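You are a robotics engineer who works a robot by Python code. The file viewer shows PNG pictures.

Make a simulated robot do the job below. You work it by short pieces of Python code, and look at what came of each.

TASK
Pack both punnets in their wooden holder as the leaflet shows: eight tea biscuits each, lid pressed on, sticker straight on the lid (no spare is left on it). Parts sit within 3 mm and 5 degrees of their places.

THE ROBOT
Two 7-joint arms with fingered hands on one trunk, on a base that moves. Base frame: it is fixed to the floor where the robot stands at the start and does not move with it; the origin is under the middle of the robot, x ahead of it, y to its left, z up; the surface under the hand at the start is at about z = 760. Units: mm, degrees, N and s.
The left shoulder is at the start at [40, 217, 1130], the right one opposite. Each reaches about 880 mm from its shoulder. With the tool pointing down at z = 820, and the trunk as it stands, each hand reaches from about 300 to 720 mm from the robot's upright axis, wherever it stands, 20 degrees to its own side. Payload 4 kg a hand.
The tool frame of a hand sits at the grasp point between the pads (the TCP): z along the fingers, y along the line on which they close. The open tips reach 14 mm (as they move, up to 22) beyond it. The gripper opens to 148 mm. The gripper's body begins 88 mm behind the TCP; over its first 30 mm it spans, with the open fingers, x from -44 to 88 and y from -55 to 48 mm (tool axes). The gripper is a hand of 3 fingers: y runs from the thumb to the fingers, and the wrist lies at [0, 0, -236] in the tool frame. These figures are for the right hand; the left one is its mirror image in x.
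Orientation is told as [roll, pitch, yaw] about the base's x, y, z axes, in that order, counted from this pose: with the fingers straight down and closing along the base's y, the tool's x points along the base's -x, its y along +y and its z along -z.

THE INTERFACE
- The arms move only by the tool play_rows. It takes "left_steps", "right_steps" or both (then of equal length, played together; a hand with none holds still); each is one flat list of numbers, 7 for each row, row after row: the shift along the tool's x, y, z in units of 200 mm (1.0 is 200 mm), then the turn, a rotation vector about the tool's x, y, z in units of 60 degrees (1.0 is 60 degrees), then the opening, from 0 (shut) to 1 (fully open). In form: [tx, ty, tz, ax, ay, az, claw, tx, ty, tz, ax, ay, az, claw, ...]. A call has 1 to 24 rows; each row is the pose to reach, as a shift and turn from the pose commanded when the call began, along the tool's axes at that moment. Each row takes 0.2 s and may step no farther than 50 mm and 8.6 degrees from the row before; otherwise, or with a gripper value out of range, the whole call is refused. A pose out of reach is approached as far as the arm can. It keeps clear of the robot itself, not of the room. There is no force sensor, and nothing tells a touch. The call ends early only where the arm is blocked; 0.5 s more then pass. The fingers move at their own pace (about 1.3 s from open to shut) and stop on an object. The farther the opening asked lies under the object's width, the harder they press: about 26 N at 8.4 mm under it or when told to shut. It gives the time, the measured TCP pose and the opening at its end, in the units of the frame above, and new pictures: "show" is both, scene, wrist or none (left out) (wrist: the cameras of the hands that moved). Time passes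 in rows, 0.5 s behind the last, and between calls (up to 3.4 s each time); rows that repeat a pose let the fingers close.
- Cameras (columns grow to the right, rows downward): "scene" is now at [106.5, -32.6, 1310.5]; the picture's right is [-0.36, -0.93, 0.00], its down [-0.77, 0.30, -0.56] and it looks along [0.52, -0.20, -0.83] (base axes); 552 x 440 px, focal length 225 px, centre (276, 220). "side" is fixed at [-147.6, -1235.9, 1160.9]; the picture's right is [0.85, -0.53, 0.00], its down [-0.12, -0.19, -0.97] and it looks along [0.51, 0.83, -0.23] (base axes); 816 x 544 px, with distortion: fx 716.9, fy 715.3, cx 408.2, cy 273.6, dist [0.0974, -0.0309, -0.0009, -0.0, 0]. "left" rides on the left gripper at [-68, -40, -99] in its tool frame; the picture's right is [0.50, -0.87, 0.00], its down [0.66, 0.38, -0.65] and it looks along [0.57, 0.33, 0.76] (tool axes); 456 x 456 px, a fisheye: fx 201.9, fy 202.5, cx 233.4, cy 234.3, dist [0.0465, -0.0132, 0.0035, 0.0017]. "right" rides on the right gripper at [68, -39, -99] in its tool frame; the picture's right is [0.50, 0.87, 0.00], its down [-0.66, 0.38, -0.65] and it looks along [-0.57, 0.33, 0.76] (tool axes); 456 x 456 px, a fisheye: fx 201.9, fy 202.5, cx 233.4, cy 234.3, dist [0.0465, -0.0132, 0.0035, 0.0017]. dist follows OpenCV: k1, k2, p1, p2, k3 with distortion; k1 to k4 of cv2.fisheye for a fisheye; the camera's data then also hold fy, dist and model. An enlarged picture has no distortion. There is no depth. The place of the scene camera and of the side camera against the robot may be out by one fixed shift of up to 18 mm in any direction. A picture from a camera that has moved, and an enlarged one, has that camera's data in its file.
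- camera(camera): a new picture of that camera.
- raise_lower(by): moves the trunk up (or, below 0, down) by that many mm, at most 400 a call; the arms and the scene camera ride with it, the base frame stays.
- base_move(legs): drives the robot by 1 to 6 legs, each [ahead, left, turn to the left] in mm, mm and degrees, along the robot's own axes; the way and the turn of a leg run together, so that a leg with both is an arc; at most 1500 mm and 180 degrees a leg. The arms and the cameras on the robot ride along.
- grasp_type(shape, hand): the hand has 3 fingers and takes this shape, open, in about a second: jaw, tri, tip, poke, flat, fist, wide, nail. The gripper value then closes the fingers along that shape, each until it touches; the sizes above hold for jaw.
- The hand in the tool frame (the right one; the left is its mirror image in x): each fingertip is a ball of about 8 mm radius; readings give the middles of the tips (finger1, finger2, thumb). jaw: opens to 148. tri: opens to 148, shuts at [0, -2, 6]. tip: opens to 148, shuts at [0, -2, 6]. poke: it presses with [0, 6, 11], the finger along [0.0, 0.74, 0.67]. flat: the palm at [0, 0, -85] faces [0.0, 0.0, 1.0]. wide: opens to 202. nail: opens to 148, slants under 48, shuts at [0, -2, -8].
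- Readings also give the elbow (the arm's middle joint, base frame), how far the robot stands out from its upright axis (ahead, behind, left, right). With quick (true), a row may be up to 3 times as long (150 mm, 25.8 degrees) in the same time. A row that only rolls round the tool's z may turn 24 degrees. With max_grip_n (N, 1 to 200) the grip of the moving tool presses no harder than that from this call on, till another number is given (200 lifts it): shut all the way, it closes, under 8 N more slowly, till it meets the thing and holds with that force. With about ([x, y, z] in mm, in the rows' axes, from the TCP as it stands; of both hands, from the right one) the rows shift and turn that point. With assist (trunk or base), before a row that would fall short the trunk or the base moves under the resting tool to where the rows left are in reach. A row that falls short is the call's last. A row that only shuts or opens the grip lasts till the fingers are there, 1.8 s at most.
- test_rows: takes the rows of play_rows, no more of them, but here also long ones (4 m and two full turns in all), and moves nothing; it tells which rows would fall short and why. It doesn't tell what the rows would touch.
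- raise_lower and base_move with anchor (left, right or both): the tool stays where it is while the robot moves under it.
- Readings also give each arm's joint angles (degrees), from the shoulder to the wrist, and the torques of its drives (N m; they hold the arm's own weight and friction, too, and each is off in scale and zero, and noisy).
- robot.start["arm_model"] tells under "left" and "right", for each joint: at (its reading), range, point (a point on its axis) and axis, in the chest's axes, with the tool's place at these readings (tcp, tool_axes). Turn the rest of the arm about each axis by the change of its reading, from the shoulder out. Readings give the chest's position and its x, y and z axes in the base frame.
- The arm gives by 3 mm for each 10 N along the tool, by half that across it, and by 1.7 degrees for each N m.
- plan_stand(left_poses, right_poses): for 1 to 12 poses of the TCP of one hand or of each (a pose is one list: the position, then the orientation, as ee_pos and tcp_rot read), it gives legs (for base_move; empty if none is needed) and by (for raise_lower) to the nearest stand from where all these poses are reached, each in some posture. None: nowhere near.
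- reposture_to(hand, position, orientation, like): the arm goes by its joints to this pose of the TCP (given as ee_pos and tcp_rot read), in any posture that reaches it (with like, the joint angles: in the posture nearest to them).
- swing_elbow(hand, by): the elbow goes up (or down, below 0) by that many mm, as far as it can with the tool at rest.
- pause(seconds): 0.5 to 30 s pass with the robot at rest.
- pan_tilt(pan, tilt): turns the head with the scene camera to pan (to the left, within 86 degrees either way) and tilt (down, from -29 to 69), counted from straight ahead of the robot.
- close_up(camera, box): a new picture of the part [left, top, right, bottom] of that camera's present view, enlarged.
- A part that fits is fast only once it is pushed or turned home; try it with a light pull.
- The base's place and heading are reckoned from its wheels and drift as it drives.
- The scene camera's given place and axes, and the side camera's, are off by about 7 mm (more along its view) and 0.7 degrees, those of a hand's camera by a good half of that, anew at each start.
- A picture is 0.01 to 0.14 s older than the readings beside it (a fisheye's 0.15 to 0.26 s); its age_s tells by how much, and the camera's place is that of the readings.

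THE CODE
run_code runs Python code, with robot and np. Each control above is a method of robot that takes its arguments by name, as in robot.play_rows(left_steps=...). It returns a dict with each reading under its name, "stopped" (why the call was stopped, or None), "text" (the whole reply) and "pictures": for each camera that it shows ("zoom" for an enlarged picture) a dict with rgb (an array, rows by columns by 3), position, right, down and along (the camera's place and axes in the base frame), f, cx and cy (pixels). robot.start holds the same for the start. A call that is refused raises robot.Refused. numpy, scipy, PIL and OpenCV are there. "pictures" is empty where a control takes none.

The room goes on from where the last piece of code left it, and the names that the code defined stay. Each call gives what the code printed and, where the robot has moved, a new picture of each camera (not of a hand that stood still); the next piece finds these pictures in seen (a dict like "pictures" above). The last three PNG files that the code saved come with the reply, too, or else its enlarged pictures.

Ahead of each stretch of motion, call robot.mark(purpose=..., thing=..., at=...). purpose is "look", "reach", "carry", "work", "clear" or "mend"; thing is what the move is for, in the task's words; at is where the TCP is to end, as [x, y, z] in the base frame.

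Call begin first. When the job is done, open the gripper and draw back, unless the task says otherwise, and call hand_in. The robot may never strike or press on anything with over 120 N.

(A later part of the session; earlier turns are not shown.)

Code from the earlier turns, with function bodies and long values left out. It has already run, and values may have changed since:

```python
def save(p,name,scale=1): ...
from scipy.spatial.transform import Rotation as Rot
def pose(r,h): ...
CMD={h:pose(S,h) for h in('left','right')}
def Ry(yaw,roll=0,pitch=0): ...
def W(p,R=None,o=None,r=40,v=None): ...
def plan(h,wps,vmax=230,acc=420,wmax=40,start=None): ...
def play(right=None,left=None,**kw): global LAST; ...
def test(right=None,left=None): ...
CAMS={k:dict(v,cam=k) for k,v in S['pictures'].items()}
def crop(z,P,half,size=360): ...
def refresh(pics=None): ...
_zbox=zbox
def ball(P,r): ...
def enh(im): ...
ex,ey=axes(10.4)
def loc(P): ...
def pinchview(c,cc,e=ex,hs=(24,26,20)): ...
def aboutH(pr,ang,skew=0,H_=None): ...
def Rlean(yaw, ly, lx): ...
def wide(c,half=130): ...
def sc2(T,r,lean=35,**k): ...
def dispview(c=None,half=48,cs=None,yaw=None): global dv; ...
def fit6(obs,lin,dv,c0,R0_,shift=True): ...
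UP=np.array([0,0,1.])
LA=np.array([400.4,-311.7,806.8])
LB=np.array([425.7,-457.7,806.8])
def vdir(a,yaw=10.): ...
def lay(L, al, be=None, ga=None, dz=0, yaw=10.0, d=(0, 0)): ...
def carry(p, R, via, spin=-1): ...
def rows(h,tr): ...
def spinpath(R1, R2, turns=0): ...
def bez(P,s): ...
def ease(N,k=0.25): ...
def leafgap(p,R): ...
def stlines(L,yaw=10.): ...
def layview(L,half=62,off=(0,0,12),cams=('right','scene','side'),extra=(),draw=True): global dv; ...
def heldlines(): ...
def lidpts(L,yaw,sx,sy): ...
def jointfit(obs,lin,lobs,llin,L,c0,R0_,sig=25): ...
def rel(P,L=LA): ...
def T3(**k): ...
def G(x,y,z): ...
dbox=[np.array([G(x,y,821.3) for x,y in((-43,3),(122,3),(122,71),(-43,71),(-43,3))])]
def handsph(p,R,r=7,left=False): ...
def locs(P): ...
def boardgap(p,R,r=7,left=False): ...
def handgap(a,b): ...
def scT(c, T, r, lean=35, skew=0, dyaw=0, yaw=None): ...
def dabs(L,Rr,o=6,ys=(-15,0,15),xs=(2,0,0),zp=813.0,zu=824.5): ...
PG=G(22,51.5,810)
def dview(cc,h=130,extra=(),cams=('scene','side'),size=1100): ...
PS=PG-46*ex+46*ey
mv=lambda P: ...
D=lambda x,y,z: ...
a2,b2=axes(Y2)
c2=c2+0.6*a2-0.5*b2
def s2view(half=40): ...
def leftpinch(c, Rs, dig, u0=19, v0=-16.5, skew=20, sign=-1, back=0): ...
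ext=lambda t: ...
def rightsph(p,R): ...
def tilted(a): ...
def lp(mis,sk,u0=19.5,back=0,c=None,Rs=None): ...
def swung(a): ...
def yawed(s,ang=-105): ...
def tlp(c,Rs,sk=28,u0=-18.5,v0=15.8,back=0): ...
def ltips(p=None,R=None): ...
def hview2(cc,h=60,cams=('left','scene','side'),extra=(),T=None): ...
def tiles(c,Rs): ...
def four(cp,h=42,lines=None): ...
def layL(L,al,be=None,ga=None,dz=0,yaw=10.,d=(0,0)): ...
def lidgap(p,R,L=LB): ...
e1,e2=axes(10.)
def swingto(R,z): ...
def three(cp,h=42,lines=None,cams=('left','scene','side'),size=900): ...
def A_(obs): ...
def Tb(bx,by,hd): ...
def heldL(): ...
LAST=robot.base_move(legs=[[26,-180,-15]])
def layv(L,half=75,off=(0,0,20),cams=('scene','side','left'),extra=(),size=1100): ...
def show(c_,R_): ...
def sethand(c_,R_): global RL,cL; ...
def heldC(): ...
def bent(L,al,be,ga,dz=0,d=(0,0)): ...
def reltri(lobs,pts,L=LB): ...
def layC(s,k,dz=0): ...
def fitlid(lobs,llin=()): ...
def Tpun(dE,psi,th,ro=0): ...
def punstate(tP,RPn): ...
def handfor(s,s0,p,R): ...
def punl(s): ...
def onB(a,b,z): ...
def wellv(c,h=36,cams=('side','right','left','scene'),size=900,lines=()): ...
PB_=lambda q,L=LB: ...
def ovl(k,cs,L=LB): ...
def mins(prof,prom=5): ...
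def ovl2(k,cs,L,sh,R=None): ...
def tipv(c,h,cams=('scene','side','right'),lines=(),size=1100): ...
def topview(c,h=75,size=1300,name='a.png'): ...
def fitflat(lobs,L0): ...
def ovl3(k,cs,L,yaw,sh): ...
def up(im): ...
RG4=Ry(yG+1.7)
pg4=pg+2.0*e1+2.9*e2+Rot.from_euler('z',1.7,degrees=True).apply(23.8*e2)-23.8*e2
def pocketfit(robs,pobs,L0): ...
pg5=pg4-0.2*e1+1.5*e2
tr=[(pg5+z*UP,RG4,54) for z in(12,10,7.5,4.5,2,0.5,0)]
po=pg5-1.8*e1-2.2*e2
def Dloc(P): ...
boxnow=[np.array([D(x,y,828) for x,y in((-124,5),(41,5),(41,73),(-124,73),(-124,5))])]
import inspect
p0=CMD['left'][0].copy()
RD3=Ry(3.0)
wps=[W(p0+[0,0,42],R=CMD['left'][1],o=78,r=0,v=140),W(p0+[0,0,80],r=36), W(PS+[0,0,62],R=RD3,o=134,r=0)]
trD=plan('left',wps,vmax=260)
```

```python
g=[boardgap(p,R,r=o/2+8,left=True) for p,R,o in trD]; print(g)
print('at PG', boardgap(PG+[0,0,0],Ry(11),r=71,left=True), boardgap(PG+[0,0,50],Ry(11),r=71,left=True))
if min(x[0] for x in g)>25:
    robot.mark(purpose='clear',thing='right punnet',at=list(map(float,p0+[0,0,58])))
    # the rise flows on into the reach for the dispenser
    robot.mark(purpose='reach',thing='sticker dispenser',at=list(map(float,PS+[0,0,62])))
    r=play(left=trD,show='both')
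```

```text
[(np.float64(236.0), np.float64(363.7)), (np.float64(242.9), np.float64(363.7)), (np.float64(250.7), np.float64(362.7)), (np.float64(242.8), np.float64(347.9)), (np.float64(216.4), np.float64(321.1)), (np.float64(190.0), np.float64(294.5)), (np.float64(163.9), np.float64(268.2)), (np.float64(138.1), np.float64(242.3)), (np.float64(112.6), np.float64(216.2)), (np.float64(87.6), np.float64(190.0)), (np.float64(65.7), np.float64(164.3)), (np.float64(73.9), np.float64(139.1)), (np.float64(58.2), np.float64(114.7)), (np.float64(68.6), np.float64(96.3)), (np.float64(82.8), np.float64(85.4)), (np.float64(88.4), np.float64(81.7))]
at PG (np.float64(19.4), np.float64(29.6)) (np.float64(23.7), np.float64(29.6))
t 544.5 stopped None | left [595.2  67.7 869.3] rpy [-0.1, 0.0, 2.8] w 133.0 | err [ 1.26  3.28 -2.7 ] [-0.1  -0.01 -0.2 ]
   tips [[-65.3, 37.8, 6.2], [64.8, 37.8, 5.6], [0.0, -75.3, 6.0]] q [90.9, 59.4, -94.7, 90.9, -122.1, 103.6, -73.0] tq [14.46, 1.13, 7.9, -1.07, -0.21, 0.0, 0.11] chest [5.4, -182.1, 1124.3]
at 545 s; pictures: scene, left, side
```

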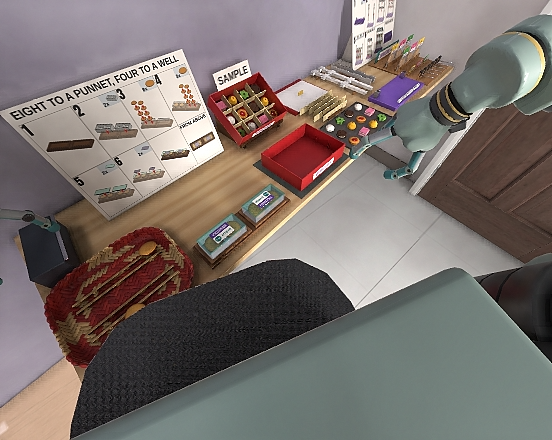

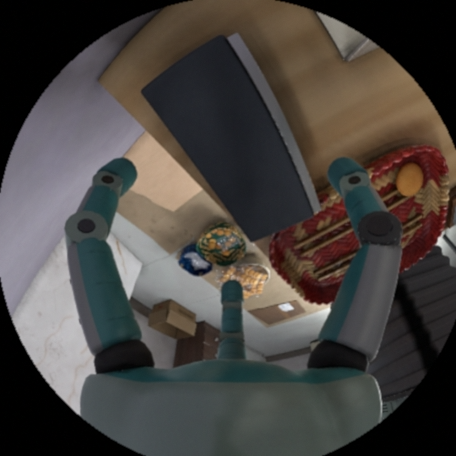

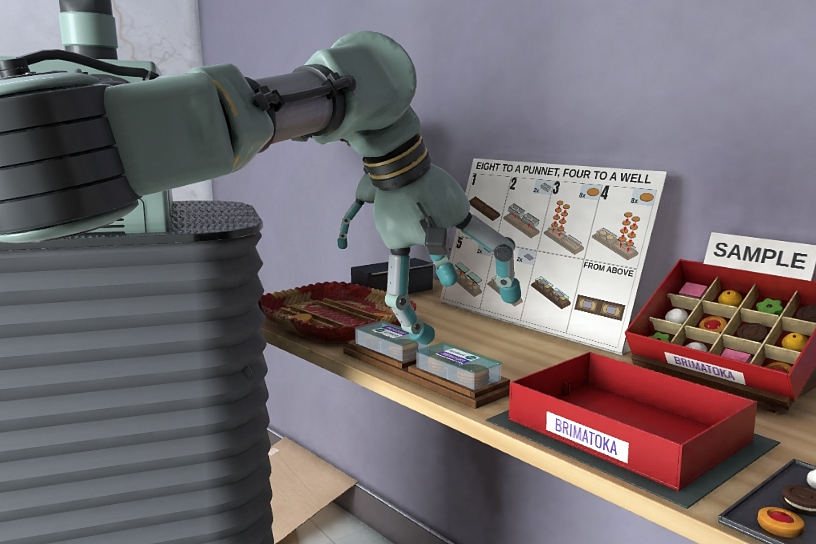

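```python
p,R=pose(LAST,'left')
tp=ltips()
print(np.round(tp,1),[Dloc(t) for t in tp])
bn=[b*[1,1,0]+[0,0,821.3] for b in boxnow]
tipsdown=[np.array([t*[1,1,0]+[0,0,850],t*[1,1,0]+[0,0,804]]) for t in tp]
dview(np.array([617,48,810.]),h=125,extra=bn+tipsdown,cams=('left','scene','side'))
```

```text
[[658.6 108.6 863. ]
 [528.6 102.3 863.6]
 [598.9  -7.5 863.4]] [array([ 3. , 96.6]), array([-127.1,   97.1]), array([-62.7, -16.2])]
at 545 s; pictures: a.png, b.png, c.png
```

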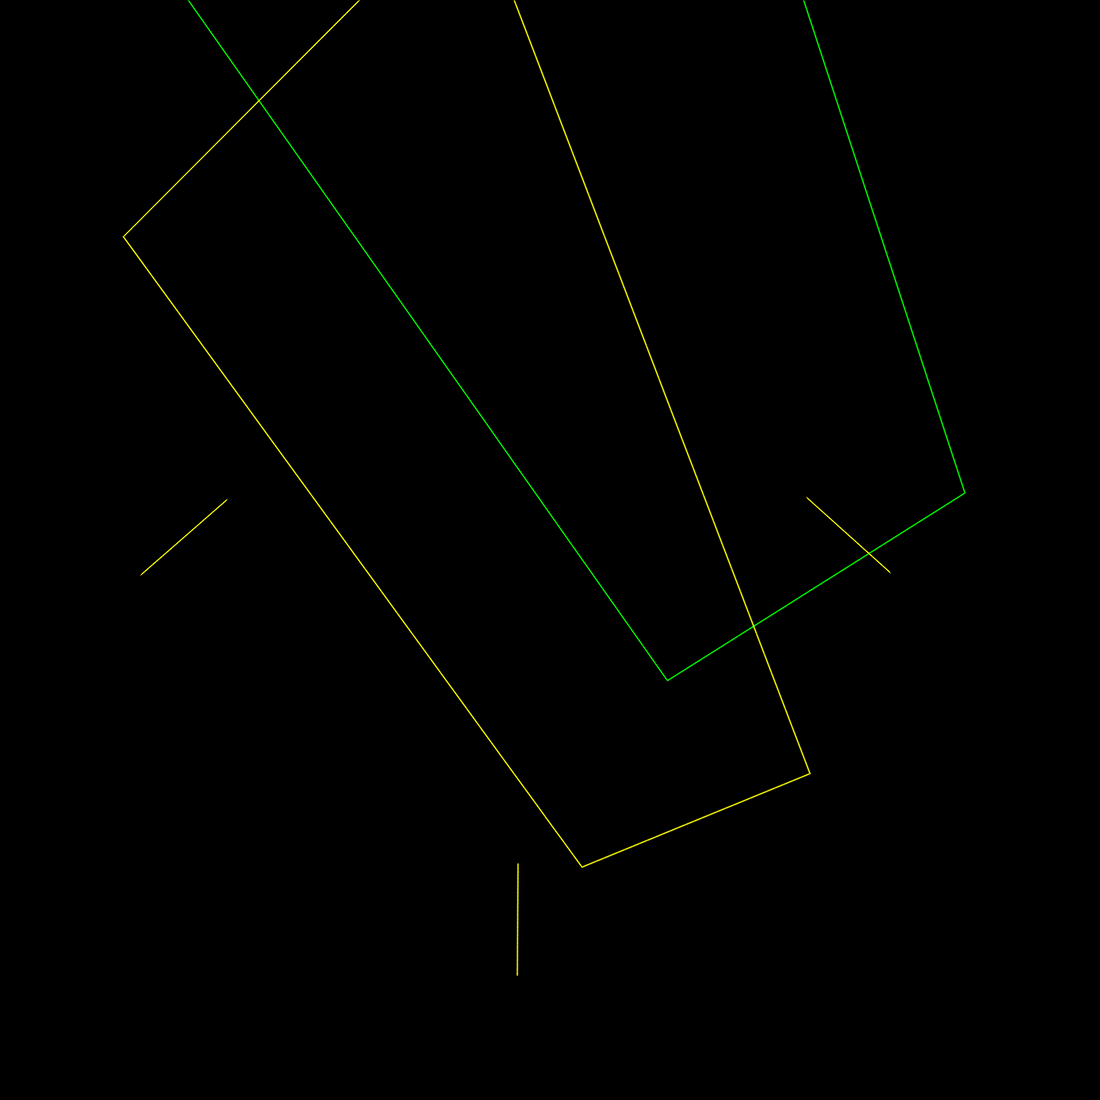

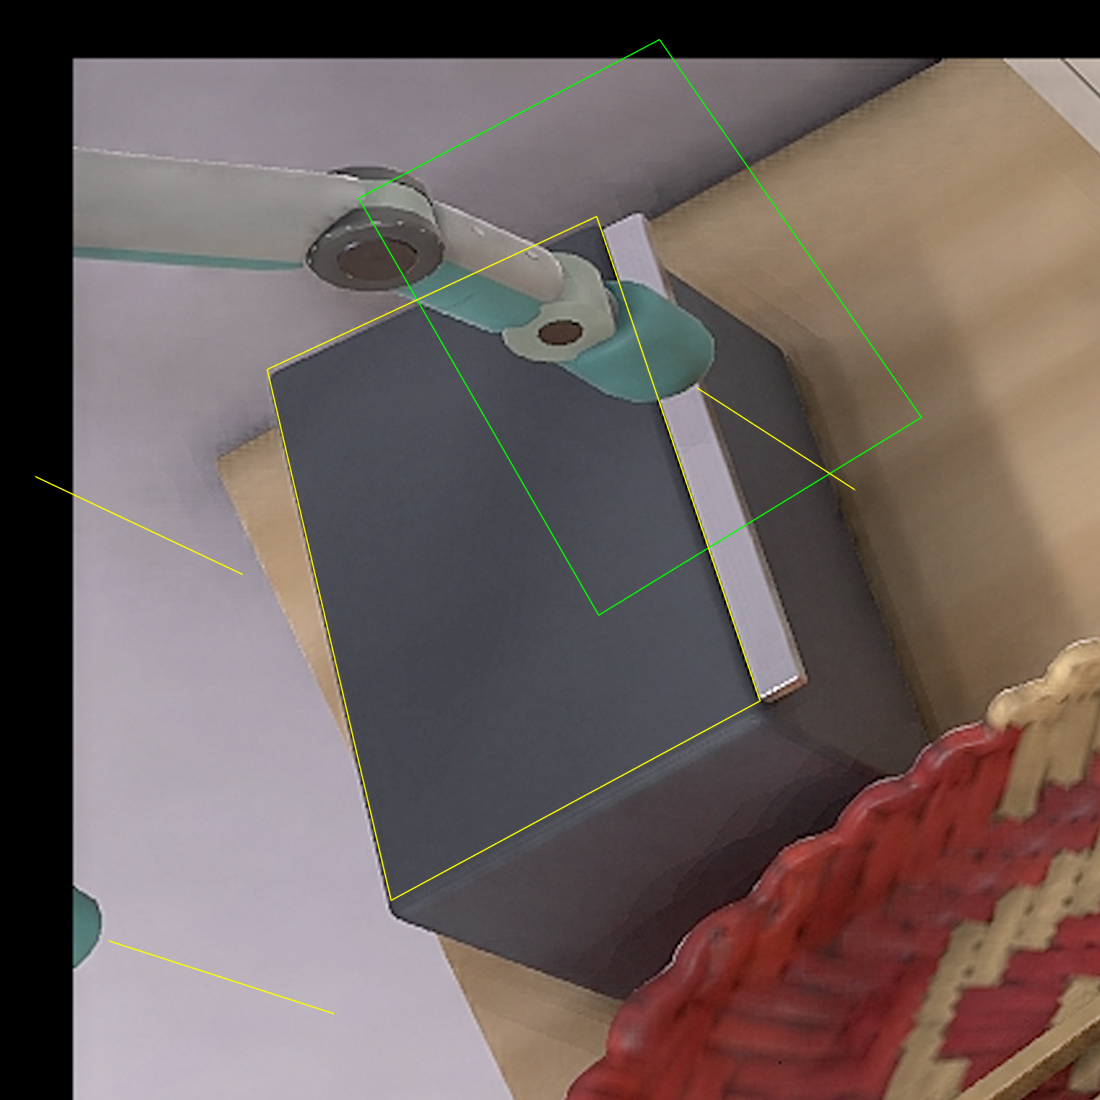

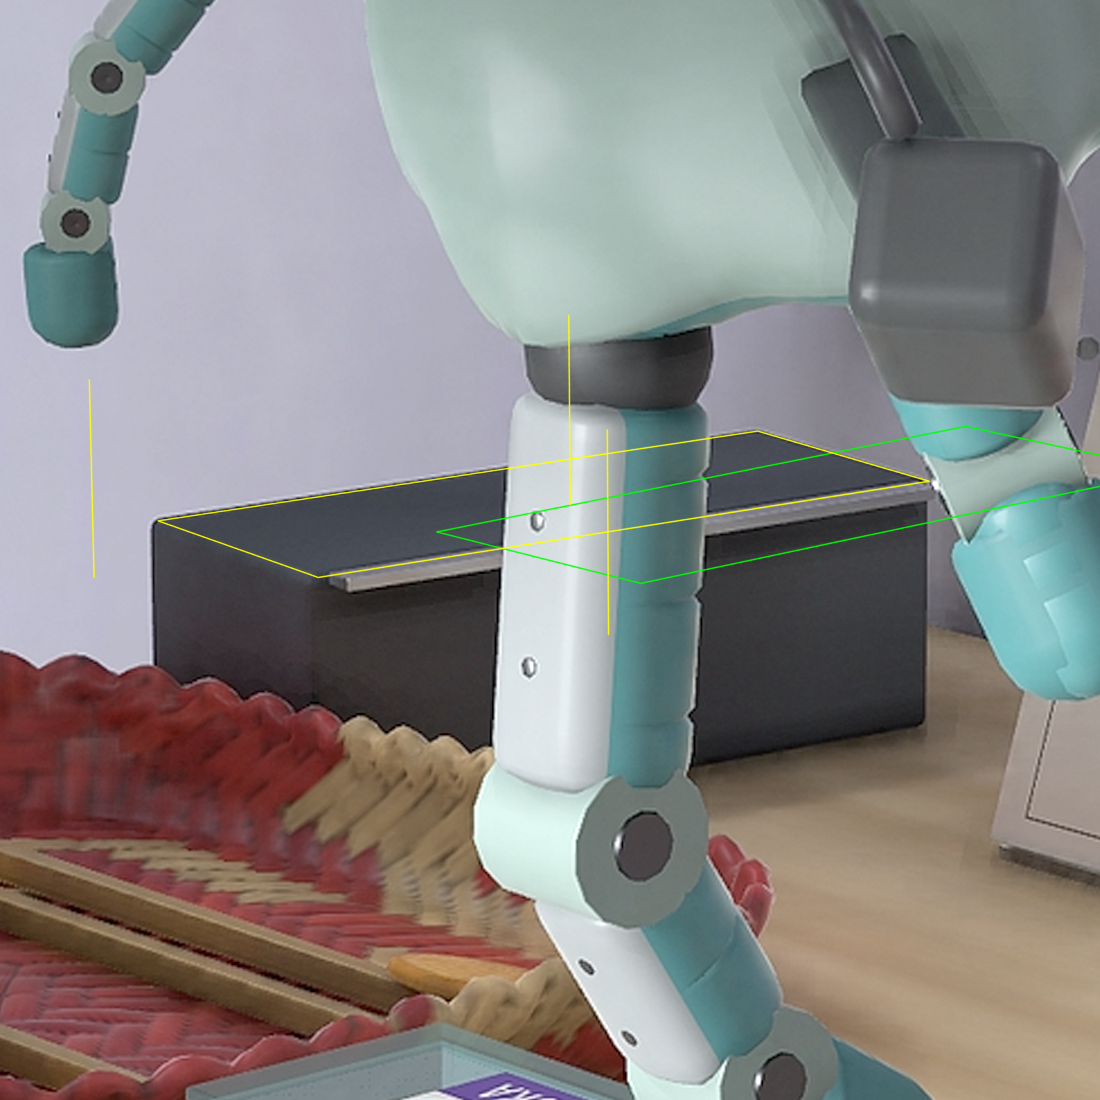

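```python
rail=[np.array([D(-120,-3,820),D(40,-3,820)])]
dview(D(-63,10,815),h=45,extra=bn+tipsdown+rail,cams=('left','scene'))
```

```text
at 545 s; pictures: a.png, b.png
```

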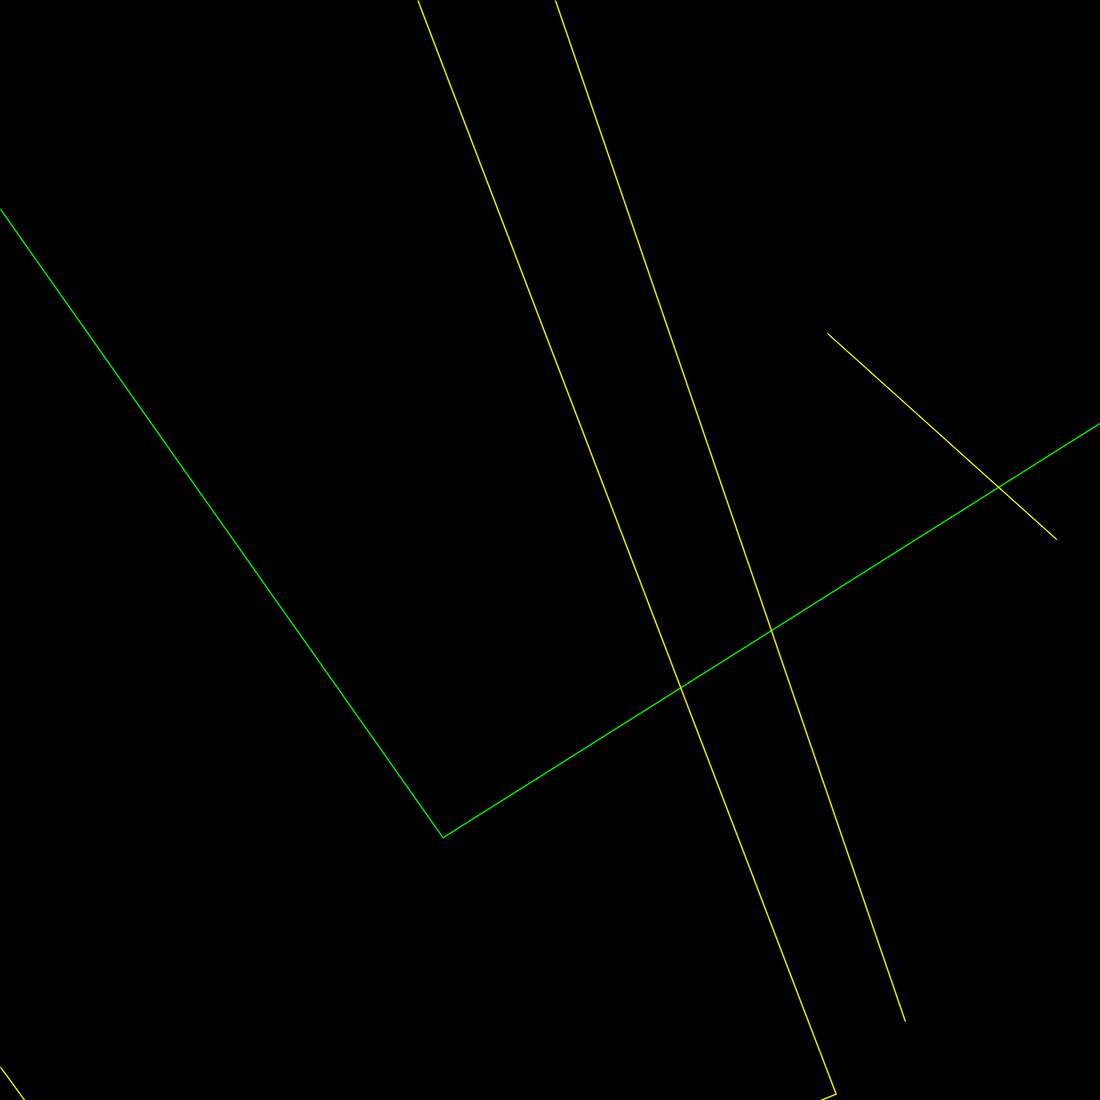

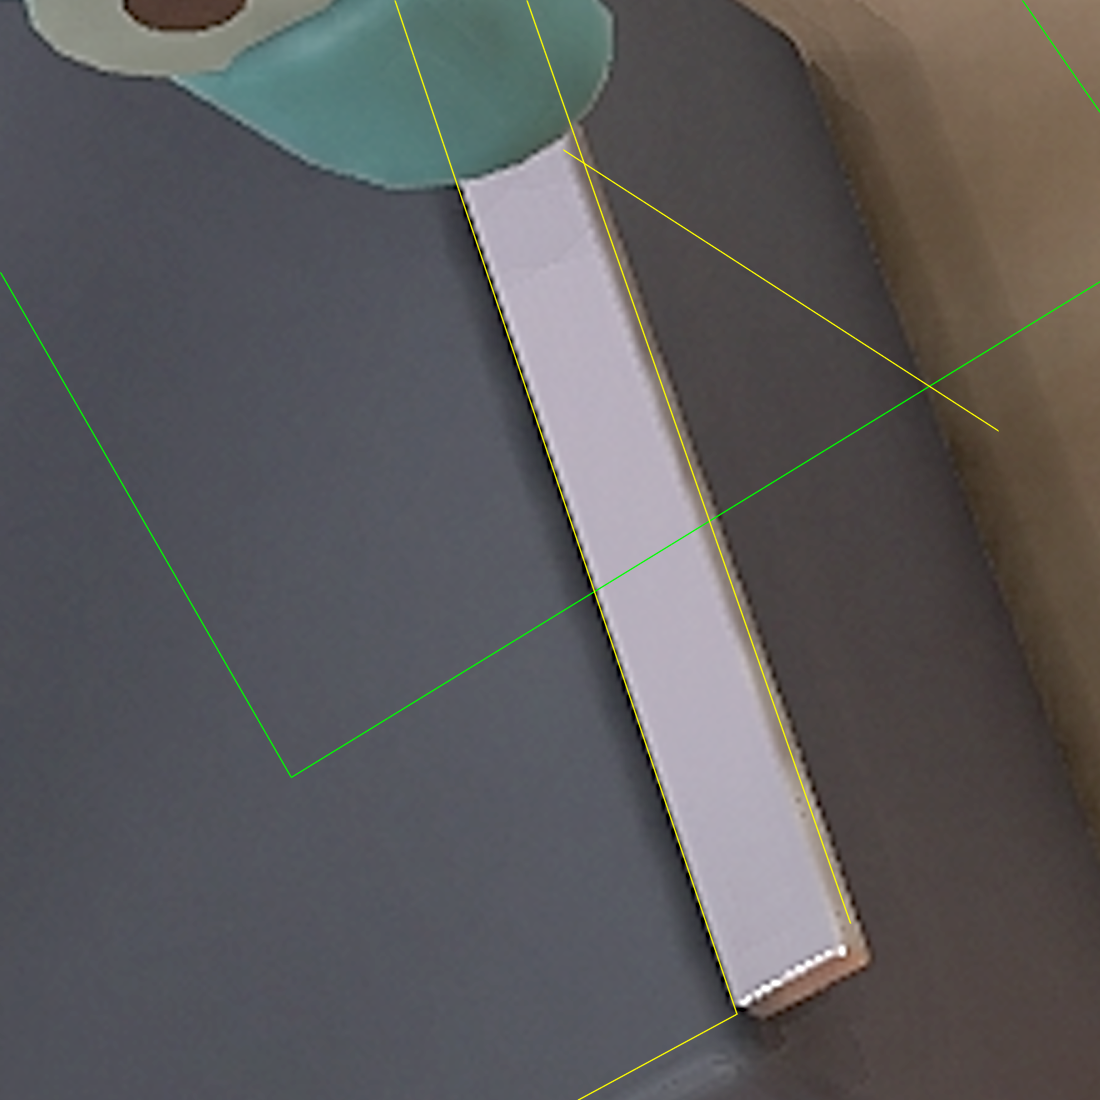

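```python
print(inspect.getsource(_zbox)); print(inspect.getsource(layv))
CAMS['left']=robot.camera(camera='left')['pictures']['left']
dview(D(-63,35,815),h=75,extra=bn+tipsdown+rail,cams=('left',))
```

```text
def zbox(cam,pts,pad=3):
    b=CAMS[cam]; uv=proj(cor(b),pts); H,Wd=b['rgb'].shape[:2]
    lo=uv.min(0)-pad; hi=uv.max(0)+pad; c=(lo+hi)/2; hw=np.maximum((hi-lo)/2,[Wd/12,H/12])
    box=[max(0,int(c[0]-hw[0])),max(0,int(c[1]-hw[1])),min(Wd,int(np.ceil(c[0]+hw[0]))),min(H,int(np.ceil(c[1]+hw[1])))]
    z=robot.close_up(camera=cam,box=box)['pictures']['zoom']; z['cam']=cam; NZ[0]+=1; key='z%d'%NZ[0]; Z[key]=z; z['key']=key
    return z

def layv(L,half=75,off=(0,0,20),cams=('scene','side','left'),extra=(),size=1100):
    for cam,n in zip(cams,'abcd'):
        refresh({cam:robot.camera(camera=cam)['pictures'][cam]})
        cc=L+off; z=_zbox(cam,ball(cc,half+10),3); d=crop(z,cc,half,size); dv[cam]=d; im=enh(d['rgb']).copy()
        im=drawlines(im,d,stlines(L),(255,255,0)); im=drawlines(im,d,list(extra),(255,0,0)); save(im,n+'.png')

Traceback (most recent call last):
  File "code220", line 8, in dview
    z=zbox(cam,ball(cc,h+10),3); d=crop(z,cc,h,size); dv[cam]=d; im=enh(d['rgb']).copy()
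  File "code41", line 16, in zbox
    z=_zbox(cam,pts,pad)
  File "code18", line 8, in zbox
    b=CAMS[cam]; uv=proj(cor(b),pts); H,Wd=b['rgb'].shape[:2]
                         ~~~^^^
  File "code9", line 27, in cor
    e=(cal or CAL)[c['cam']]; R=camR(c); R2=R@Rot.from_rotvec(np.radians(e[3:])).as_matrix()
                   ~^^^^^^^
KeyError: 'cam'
at 545 s; pictures: none, as the robot has not moved
```

```python
refresh({'left':robot.camera(camera='left')['pictures']['left']})
dview(D(-63,35,815),h=75,extra=bn+tipsdown+rail,cams=('left',))
```

```text
at 545 s; pictures: a.png
```

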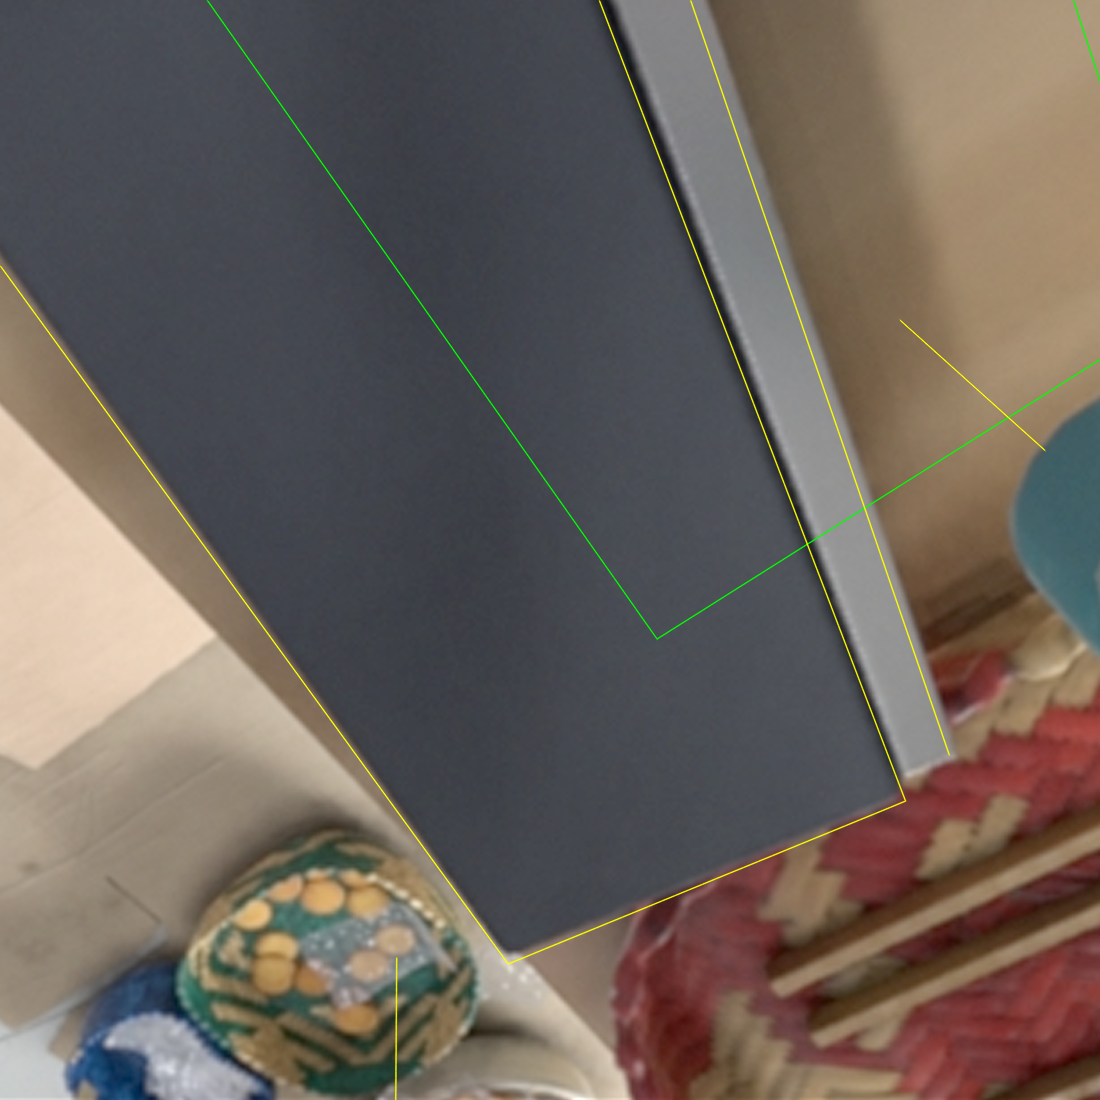

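```python
err=pose(LAST,'left')[0]-CMD['left'][0]
PGR=D(-55,52.5,810)-err*[1,1,0.7]
tr=plan('left',[W(PGR+[0,0,38],r=14),W(PGR,R=Ry(3.2),o=134,r=0,v=110)],vmax=160)
test(left=tr)
robot.mark(purpose='reach',thing='sticker dispenser',at=list(map(float,PGR)))
r=play(left=tr,max_grip_n=200)
if not r['stopped']:
    print([Dloc(t) for t in ltips()])
    r=play(left=[(PGR,Ry(3.2),40)],show='both')
    print([Dloc(t) for t in ltips()])
```

```text
5 rows: every row is in reach
left fingertips at the last pose, as now bent (base frame): [[666.0, 101.0, 802.0], [536.0, 94.0, 802.0], [607.0, -15.0, 803.0]]
t 546.0 stopped None | left [602.5  58.4 808.1] rpy [-0.1, 0.1, 3.2] w 133.0 | err [ 0.82  0.17 -3.79] [-0.11  0.09  0.  ]
   tips [[-65.3, 37.8, 6.2], [64.8, 37.8, 5.6], [0.0, -75.3, 6.0]] q [83.1, 56.7, -94.0, 87.0, -122.2, 95.7, -69.7] tq [15.1, 3.1, 8.08, -0.11, -0.16, -0.03, -0.01] chest [5.5, -182.1, 1124.3]
[array([ 9.6, 87.4]), array([-120.5,   87. ]), array([-55.3, -25.9])]
t 547.5 stopped None | left [600.6  62.6 808.1] rpy [0.1, 0.2, 3.2] w 100.7 | err [-1.08  4.37 -3.79] [ 0.09  0.21 -0.  ]
   tips [[-52.5, 30.9, 6.1], [44.0, 28.4, 6.0], [0.2, -63.3, 5.7]] q [83.1, 56.7, -94.1, 87.0, -122.3, 95.8, -69.9] tq [17.39, 1.12, 8.69, -0.46, 0.04, -0.71, 0.0] chest [3.6, -183.5, 1124.3]
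[array([-4.9, 84.8]), array([-101.4,   82. ]), array([-57.3,  -9.6])]
at 548 s; pictures: scene, left, side
```

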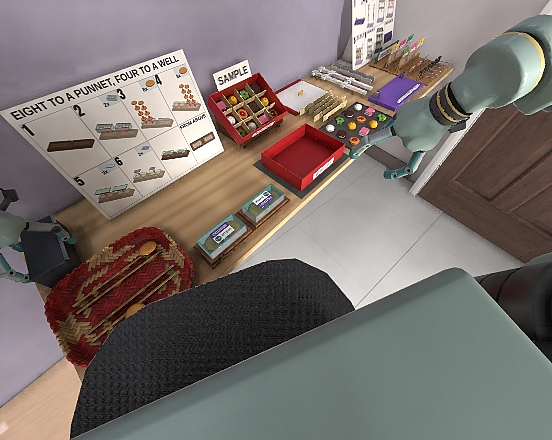

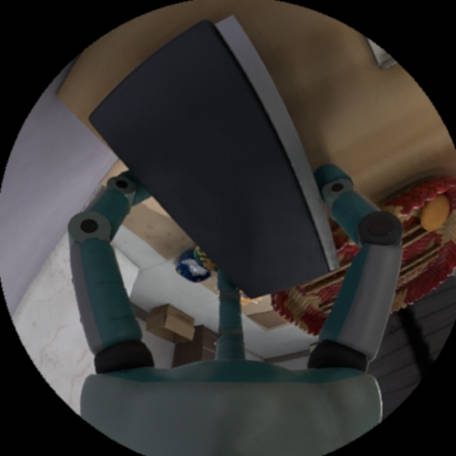

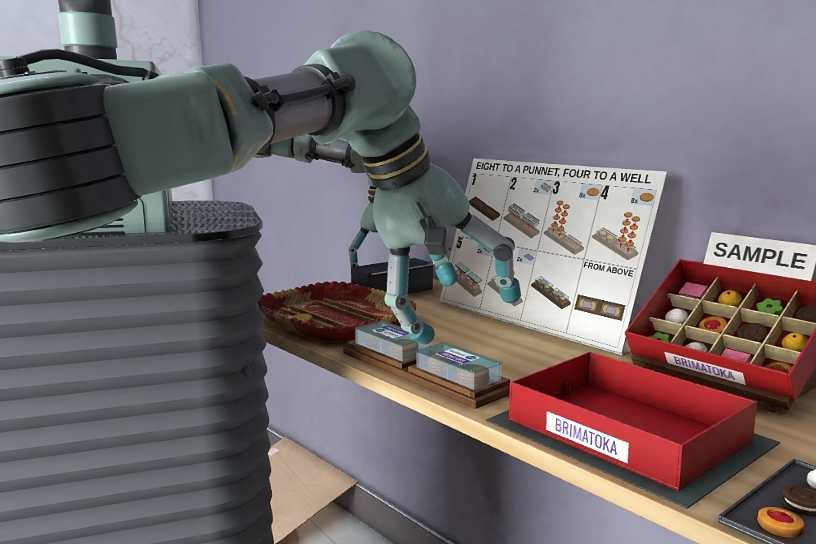

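```python
PT=np.array([649.7,25.5,PGR[2]+1.5]); RT=Ry(10.8)
print(boardgap(PT+[0,2,-3],RT,r=71,left=True),boardgap(PT+[0,2,50],RT,r=71,left=True))
tr=plan('left',[W(PT,R=RT,o=40,r=0)],vmax=70,acc=160)
test(left=tr)
robot.mark(purpose='carry',thing='sticker dispenser',at=list(map(float,PT)))
r=play(left=tr,show='both')
for c in('left','scene','side'): refresh({c:robot.camera(camera=c)['pictures'][c]})
dview(np.array([667,16,810.]),h=120,cams=('left','scene','side'))
```

```text
(np.float64(19.0), np.float64(27.5)) (np.float64(23.0), np.float64(27.5))
7 rows: every row is in reach
left fingertips at the last pose, as now bent (base frame): [[696.0, 66.0, 804.0], [605.0, 47.0, 804.0], [663.0, -34.0, 805.0]]
t 550.5 stopped None | left [648.4  29.6 807.3] rpy [0.9, 0.3, 11.1] w 80.2 | err [-1.3   4.1  -6.09] [0.83 0.47 0.3 ]
   tips [[-33.1, 27.9, 4.8], [30.2, 27.1, 4.4], [-0.4, -56.6, 5.5]] q [83.4, 47.0, -93.8, 72.6, -121.7, 97.3, -67.4] tq [24.24, 0.58, 10.87, -1.05, -0.33, -1.63, -0.18] chest [4.1, -183.9, 1124.3]
at 551 s; pictures: scene, left, side, a.png, b.png, c.png
```

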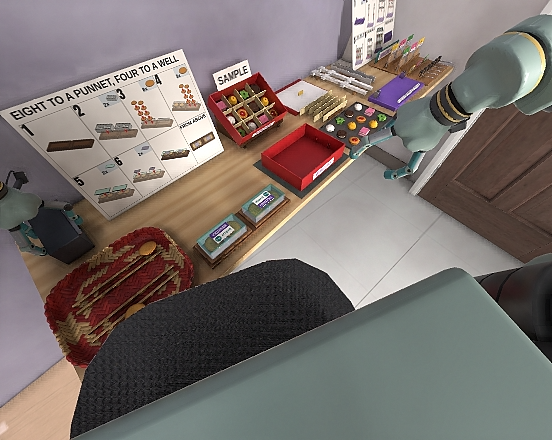

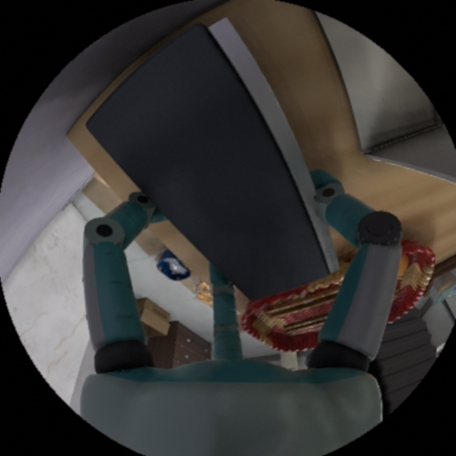

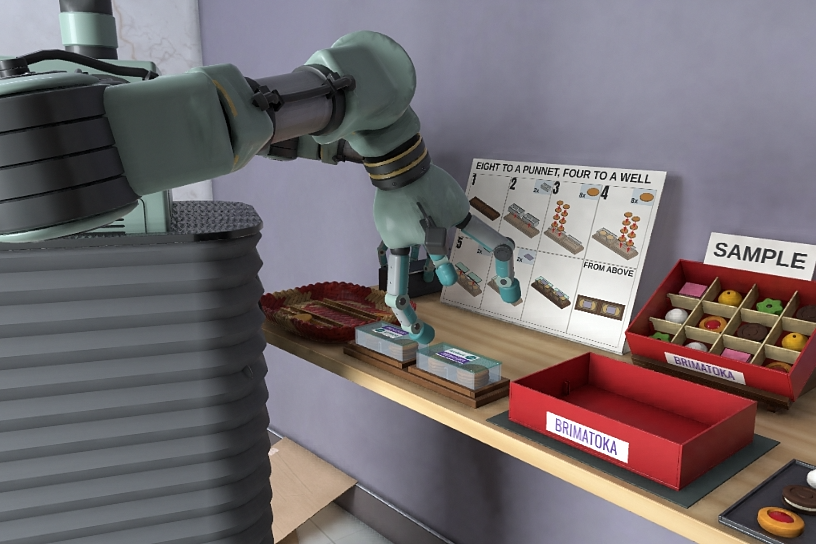

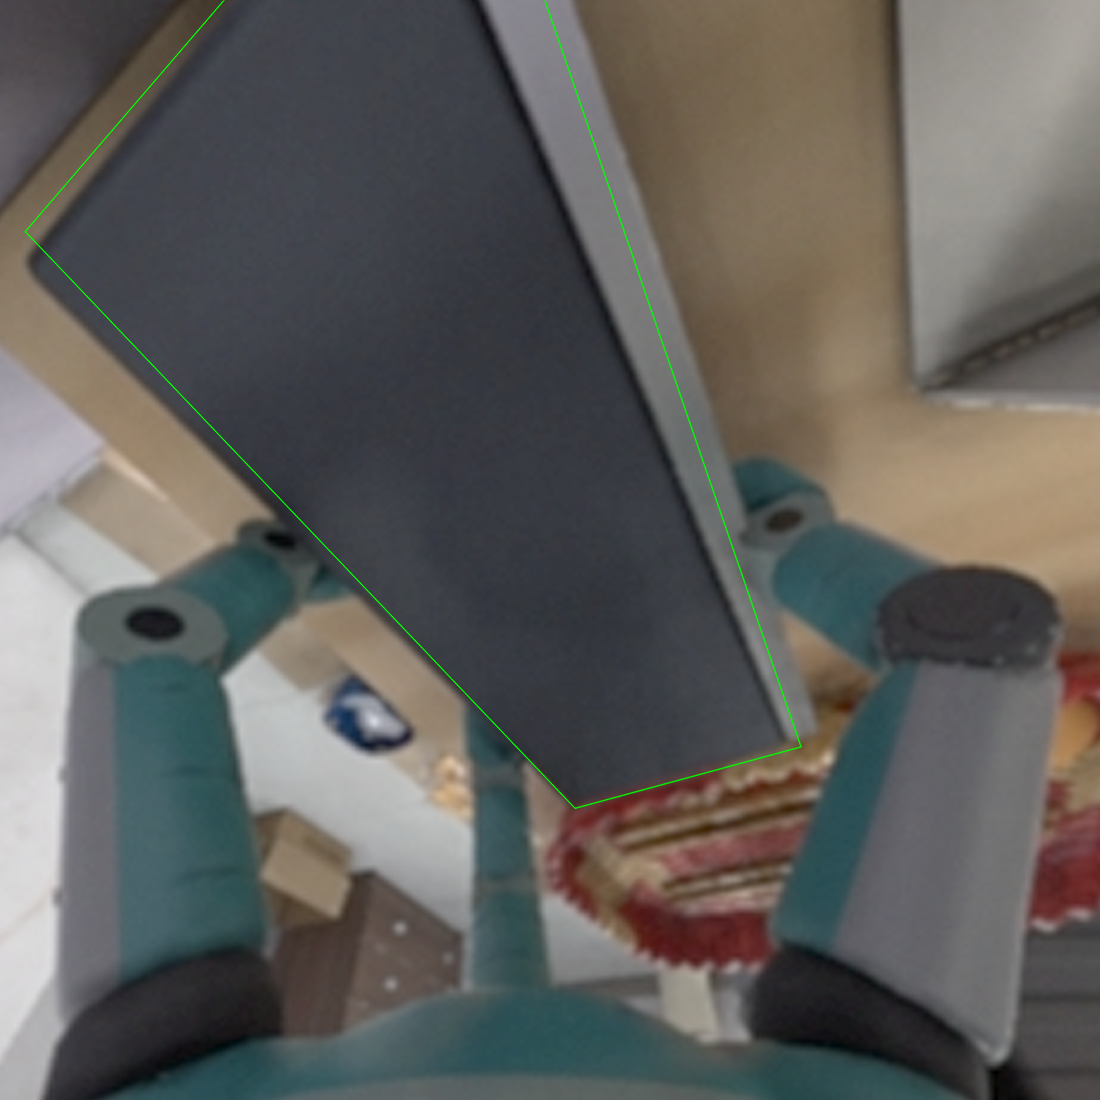

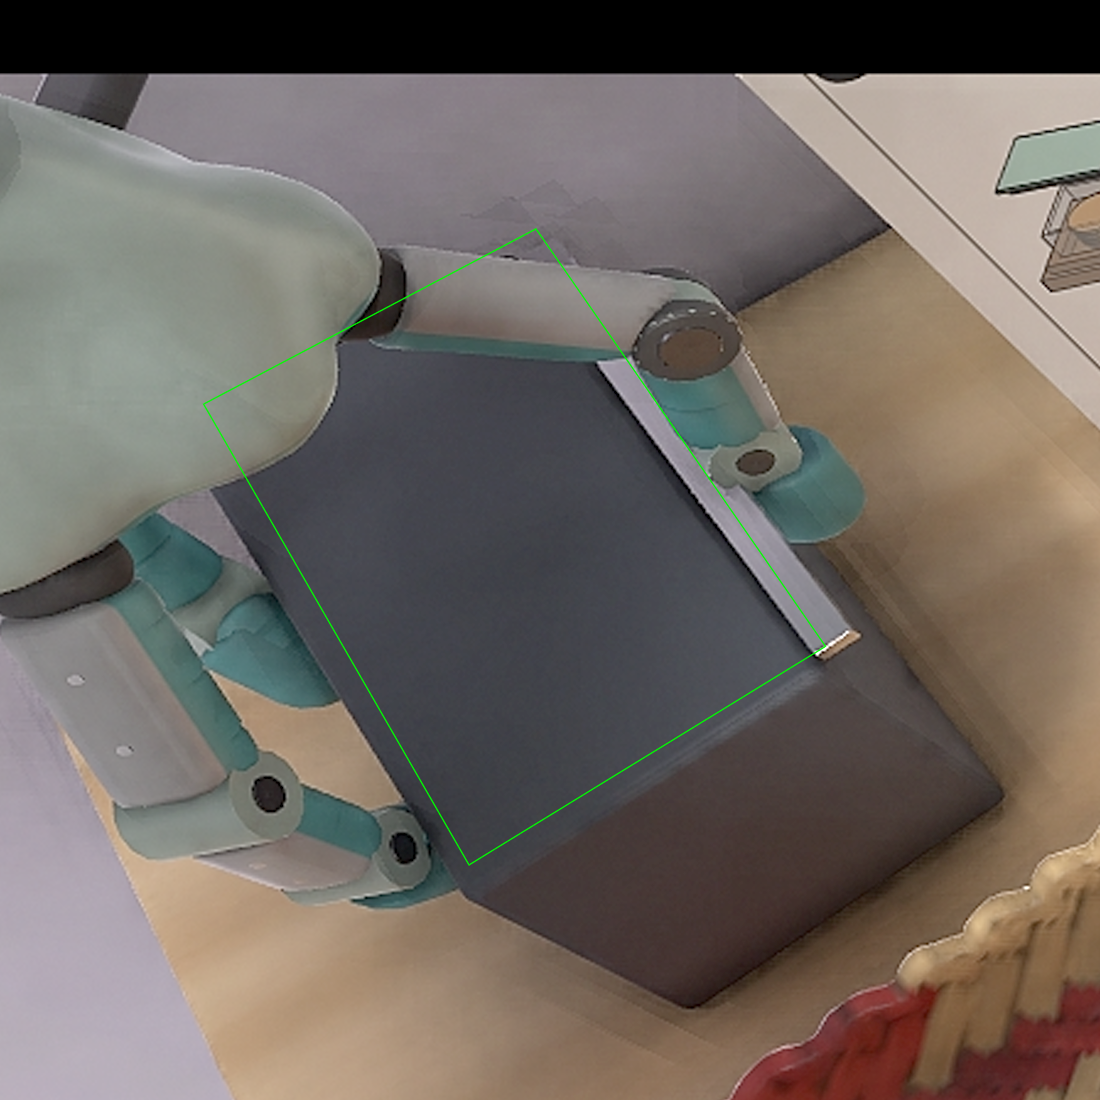

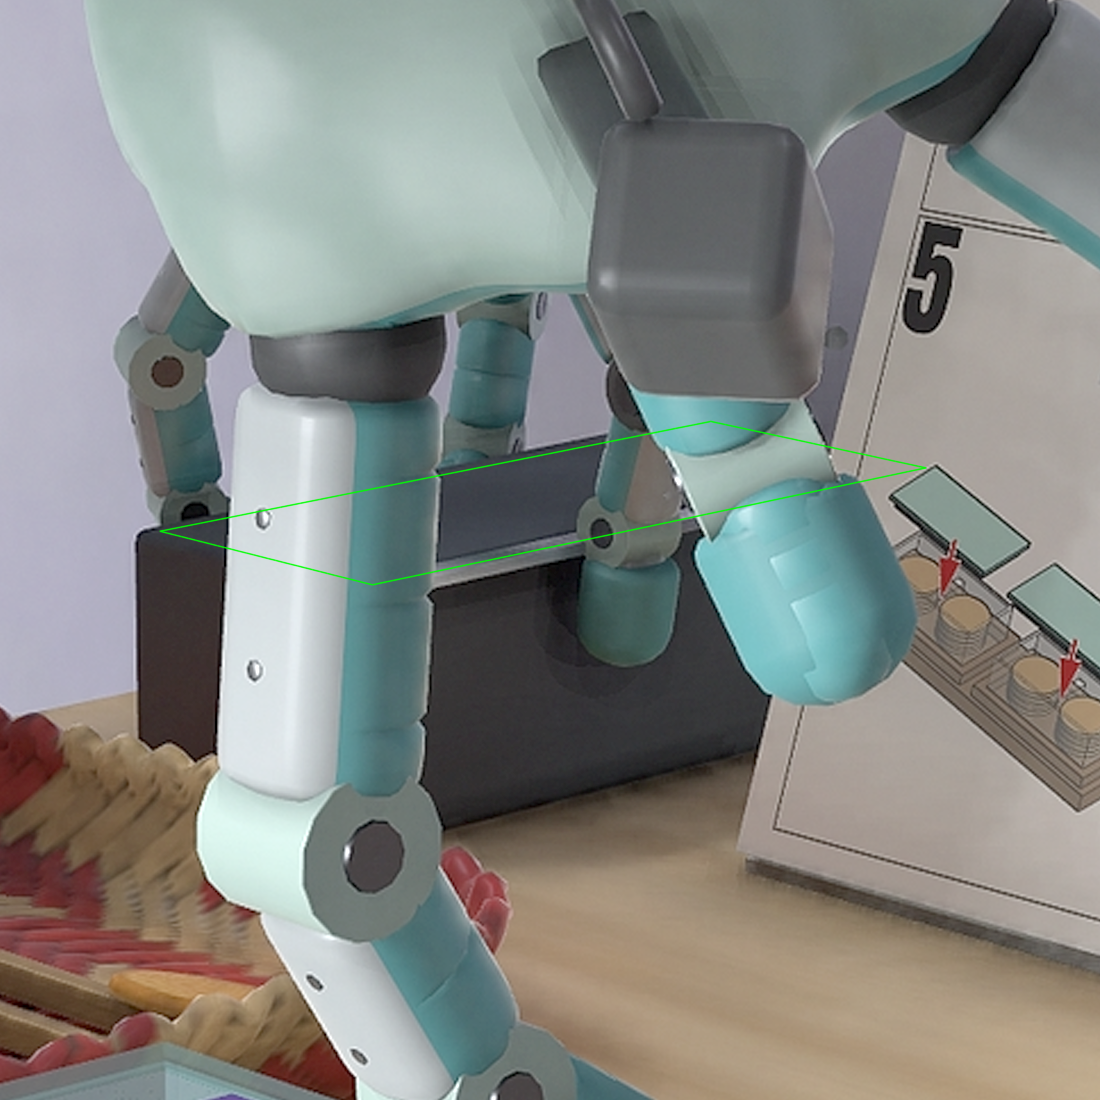

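```python
PO=PT+[-1.0,4.0,-1.0]
robot.mark(purpose='clear',thing='sticker dispenser',at=list(map(float,PO+[0,0,60])))
r=play(left=[(PO,RT,136)],show='wrist')
print([loc(t) for t in ltips()])
```

```text
t 551.4 stopped None | left [650.9  31.  810.3] rpy [-0.3, -0.1, 10.7] w 95.8 | err [ 2.2   1.5  -2.09] [-0.28 -0.15 -0.1 ]
   tips [[-44.6, 32.7, 6.3], [42.8, 32.6, 6.1], [-0.4, -67.2, 5.1]] q [83.3, 47.7, -93.2, 72.8, -121.2, 96.5, -68.0] tq [17.36, 3.69, 7.87, 0.37, -0.03, 0.02, -0.09] chest [4.8, -183.4, 1124.6]
[array([ 70.4,  87.2, 803.9]), array([-17. ,  86.7, 804. ]), array([ 26.7, -12.9, 805.6])]
at 552 s; pictures: scene, left, side
```

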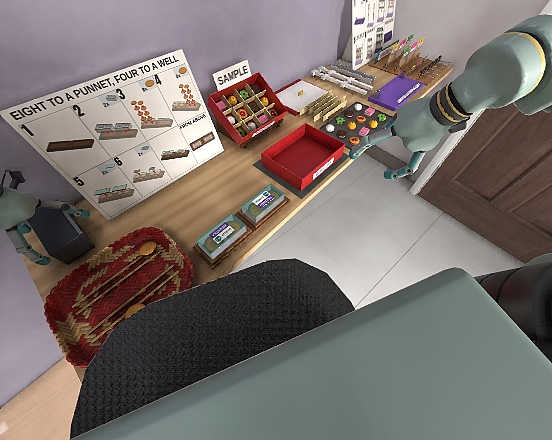

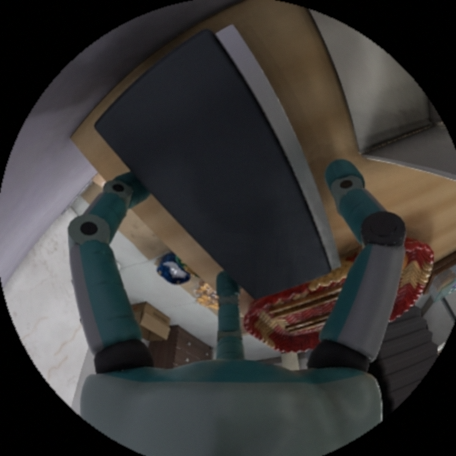

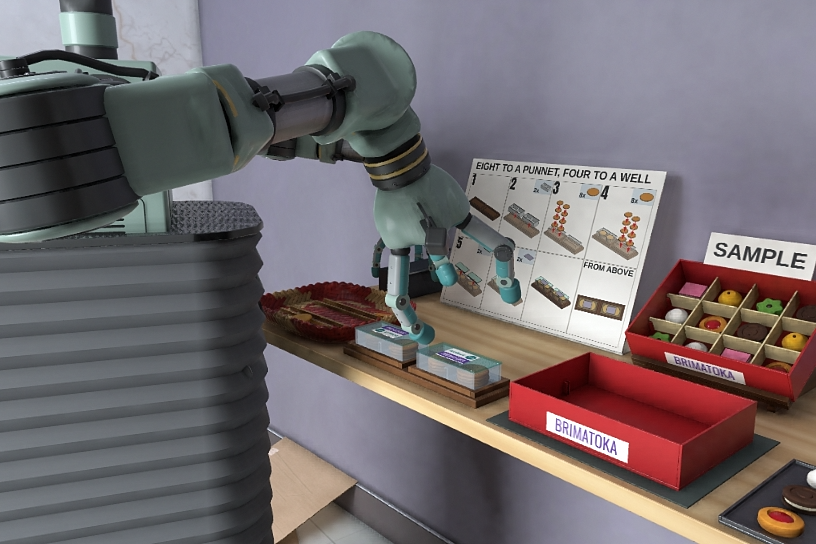

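```python
for c in('scene','side','right'): refresh({c:robot.camera(camera=c)['pictures'][c]})
mid=(np.array(LA)+np.array(LB))/2
for cam,n in zip(('scene','side'),'ab'):
    z=_zbox(cam,ball(mid+[0,0,-10],170),3); d=crop(z,mid+[0,0,-10],160,1400); save(enh(d['rgb']),n+'.png')
```

```text
at 552 s; pictures: a.png, b.png
```

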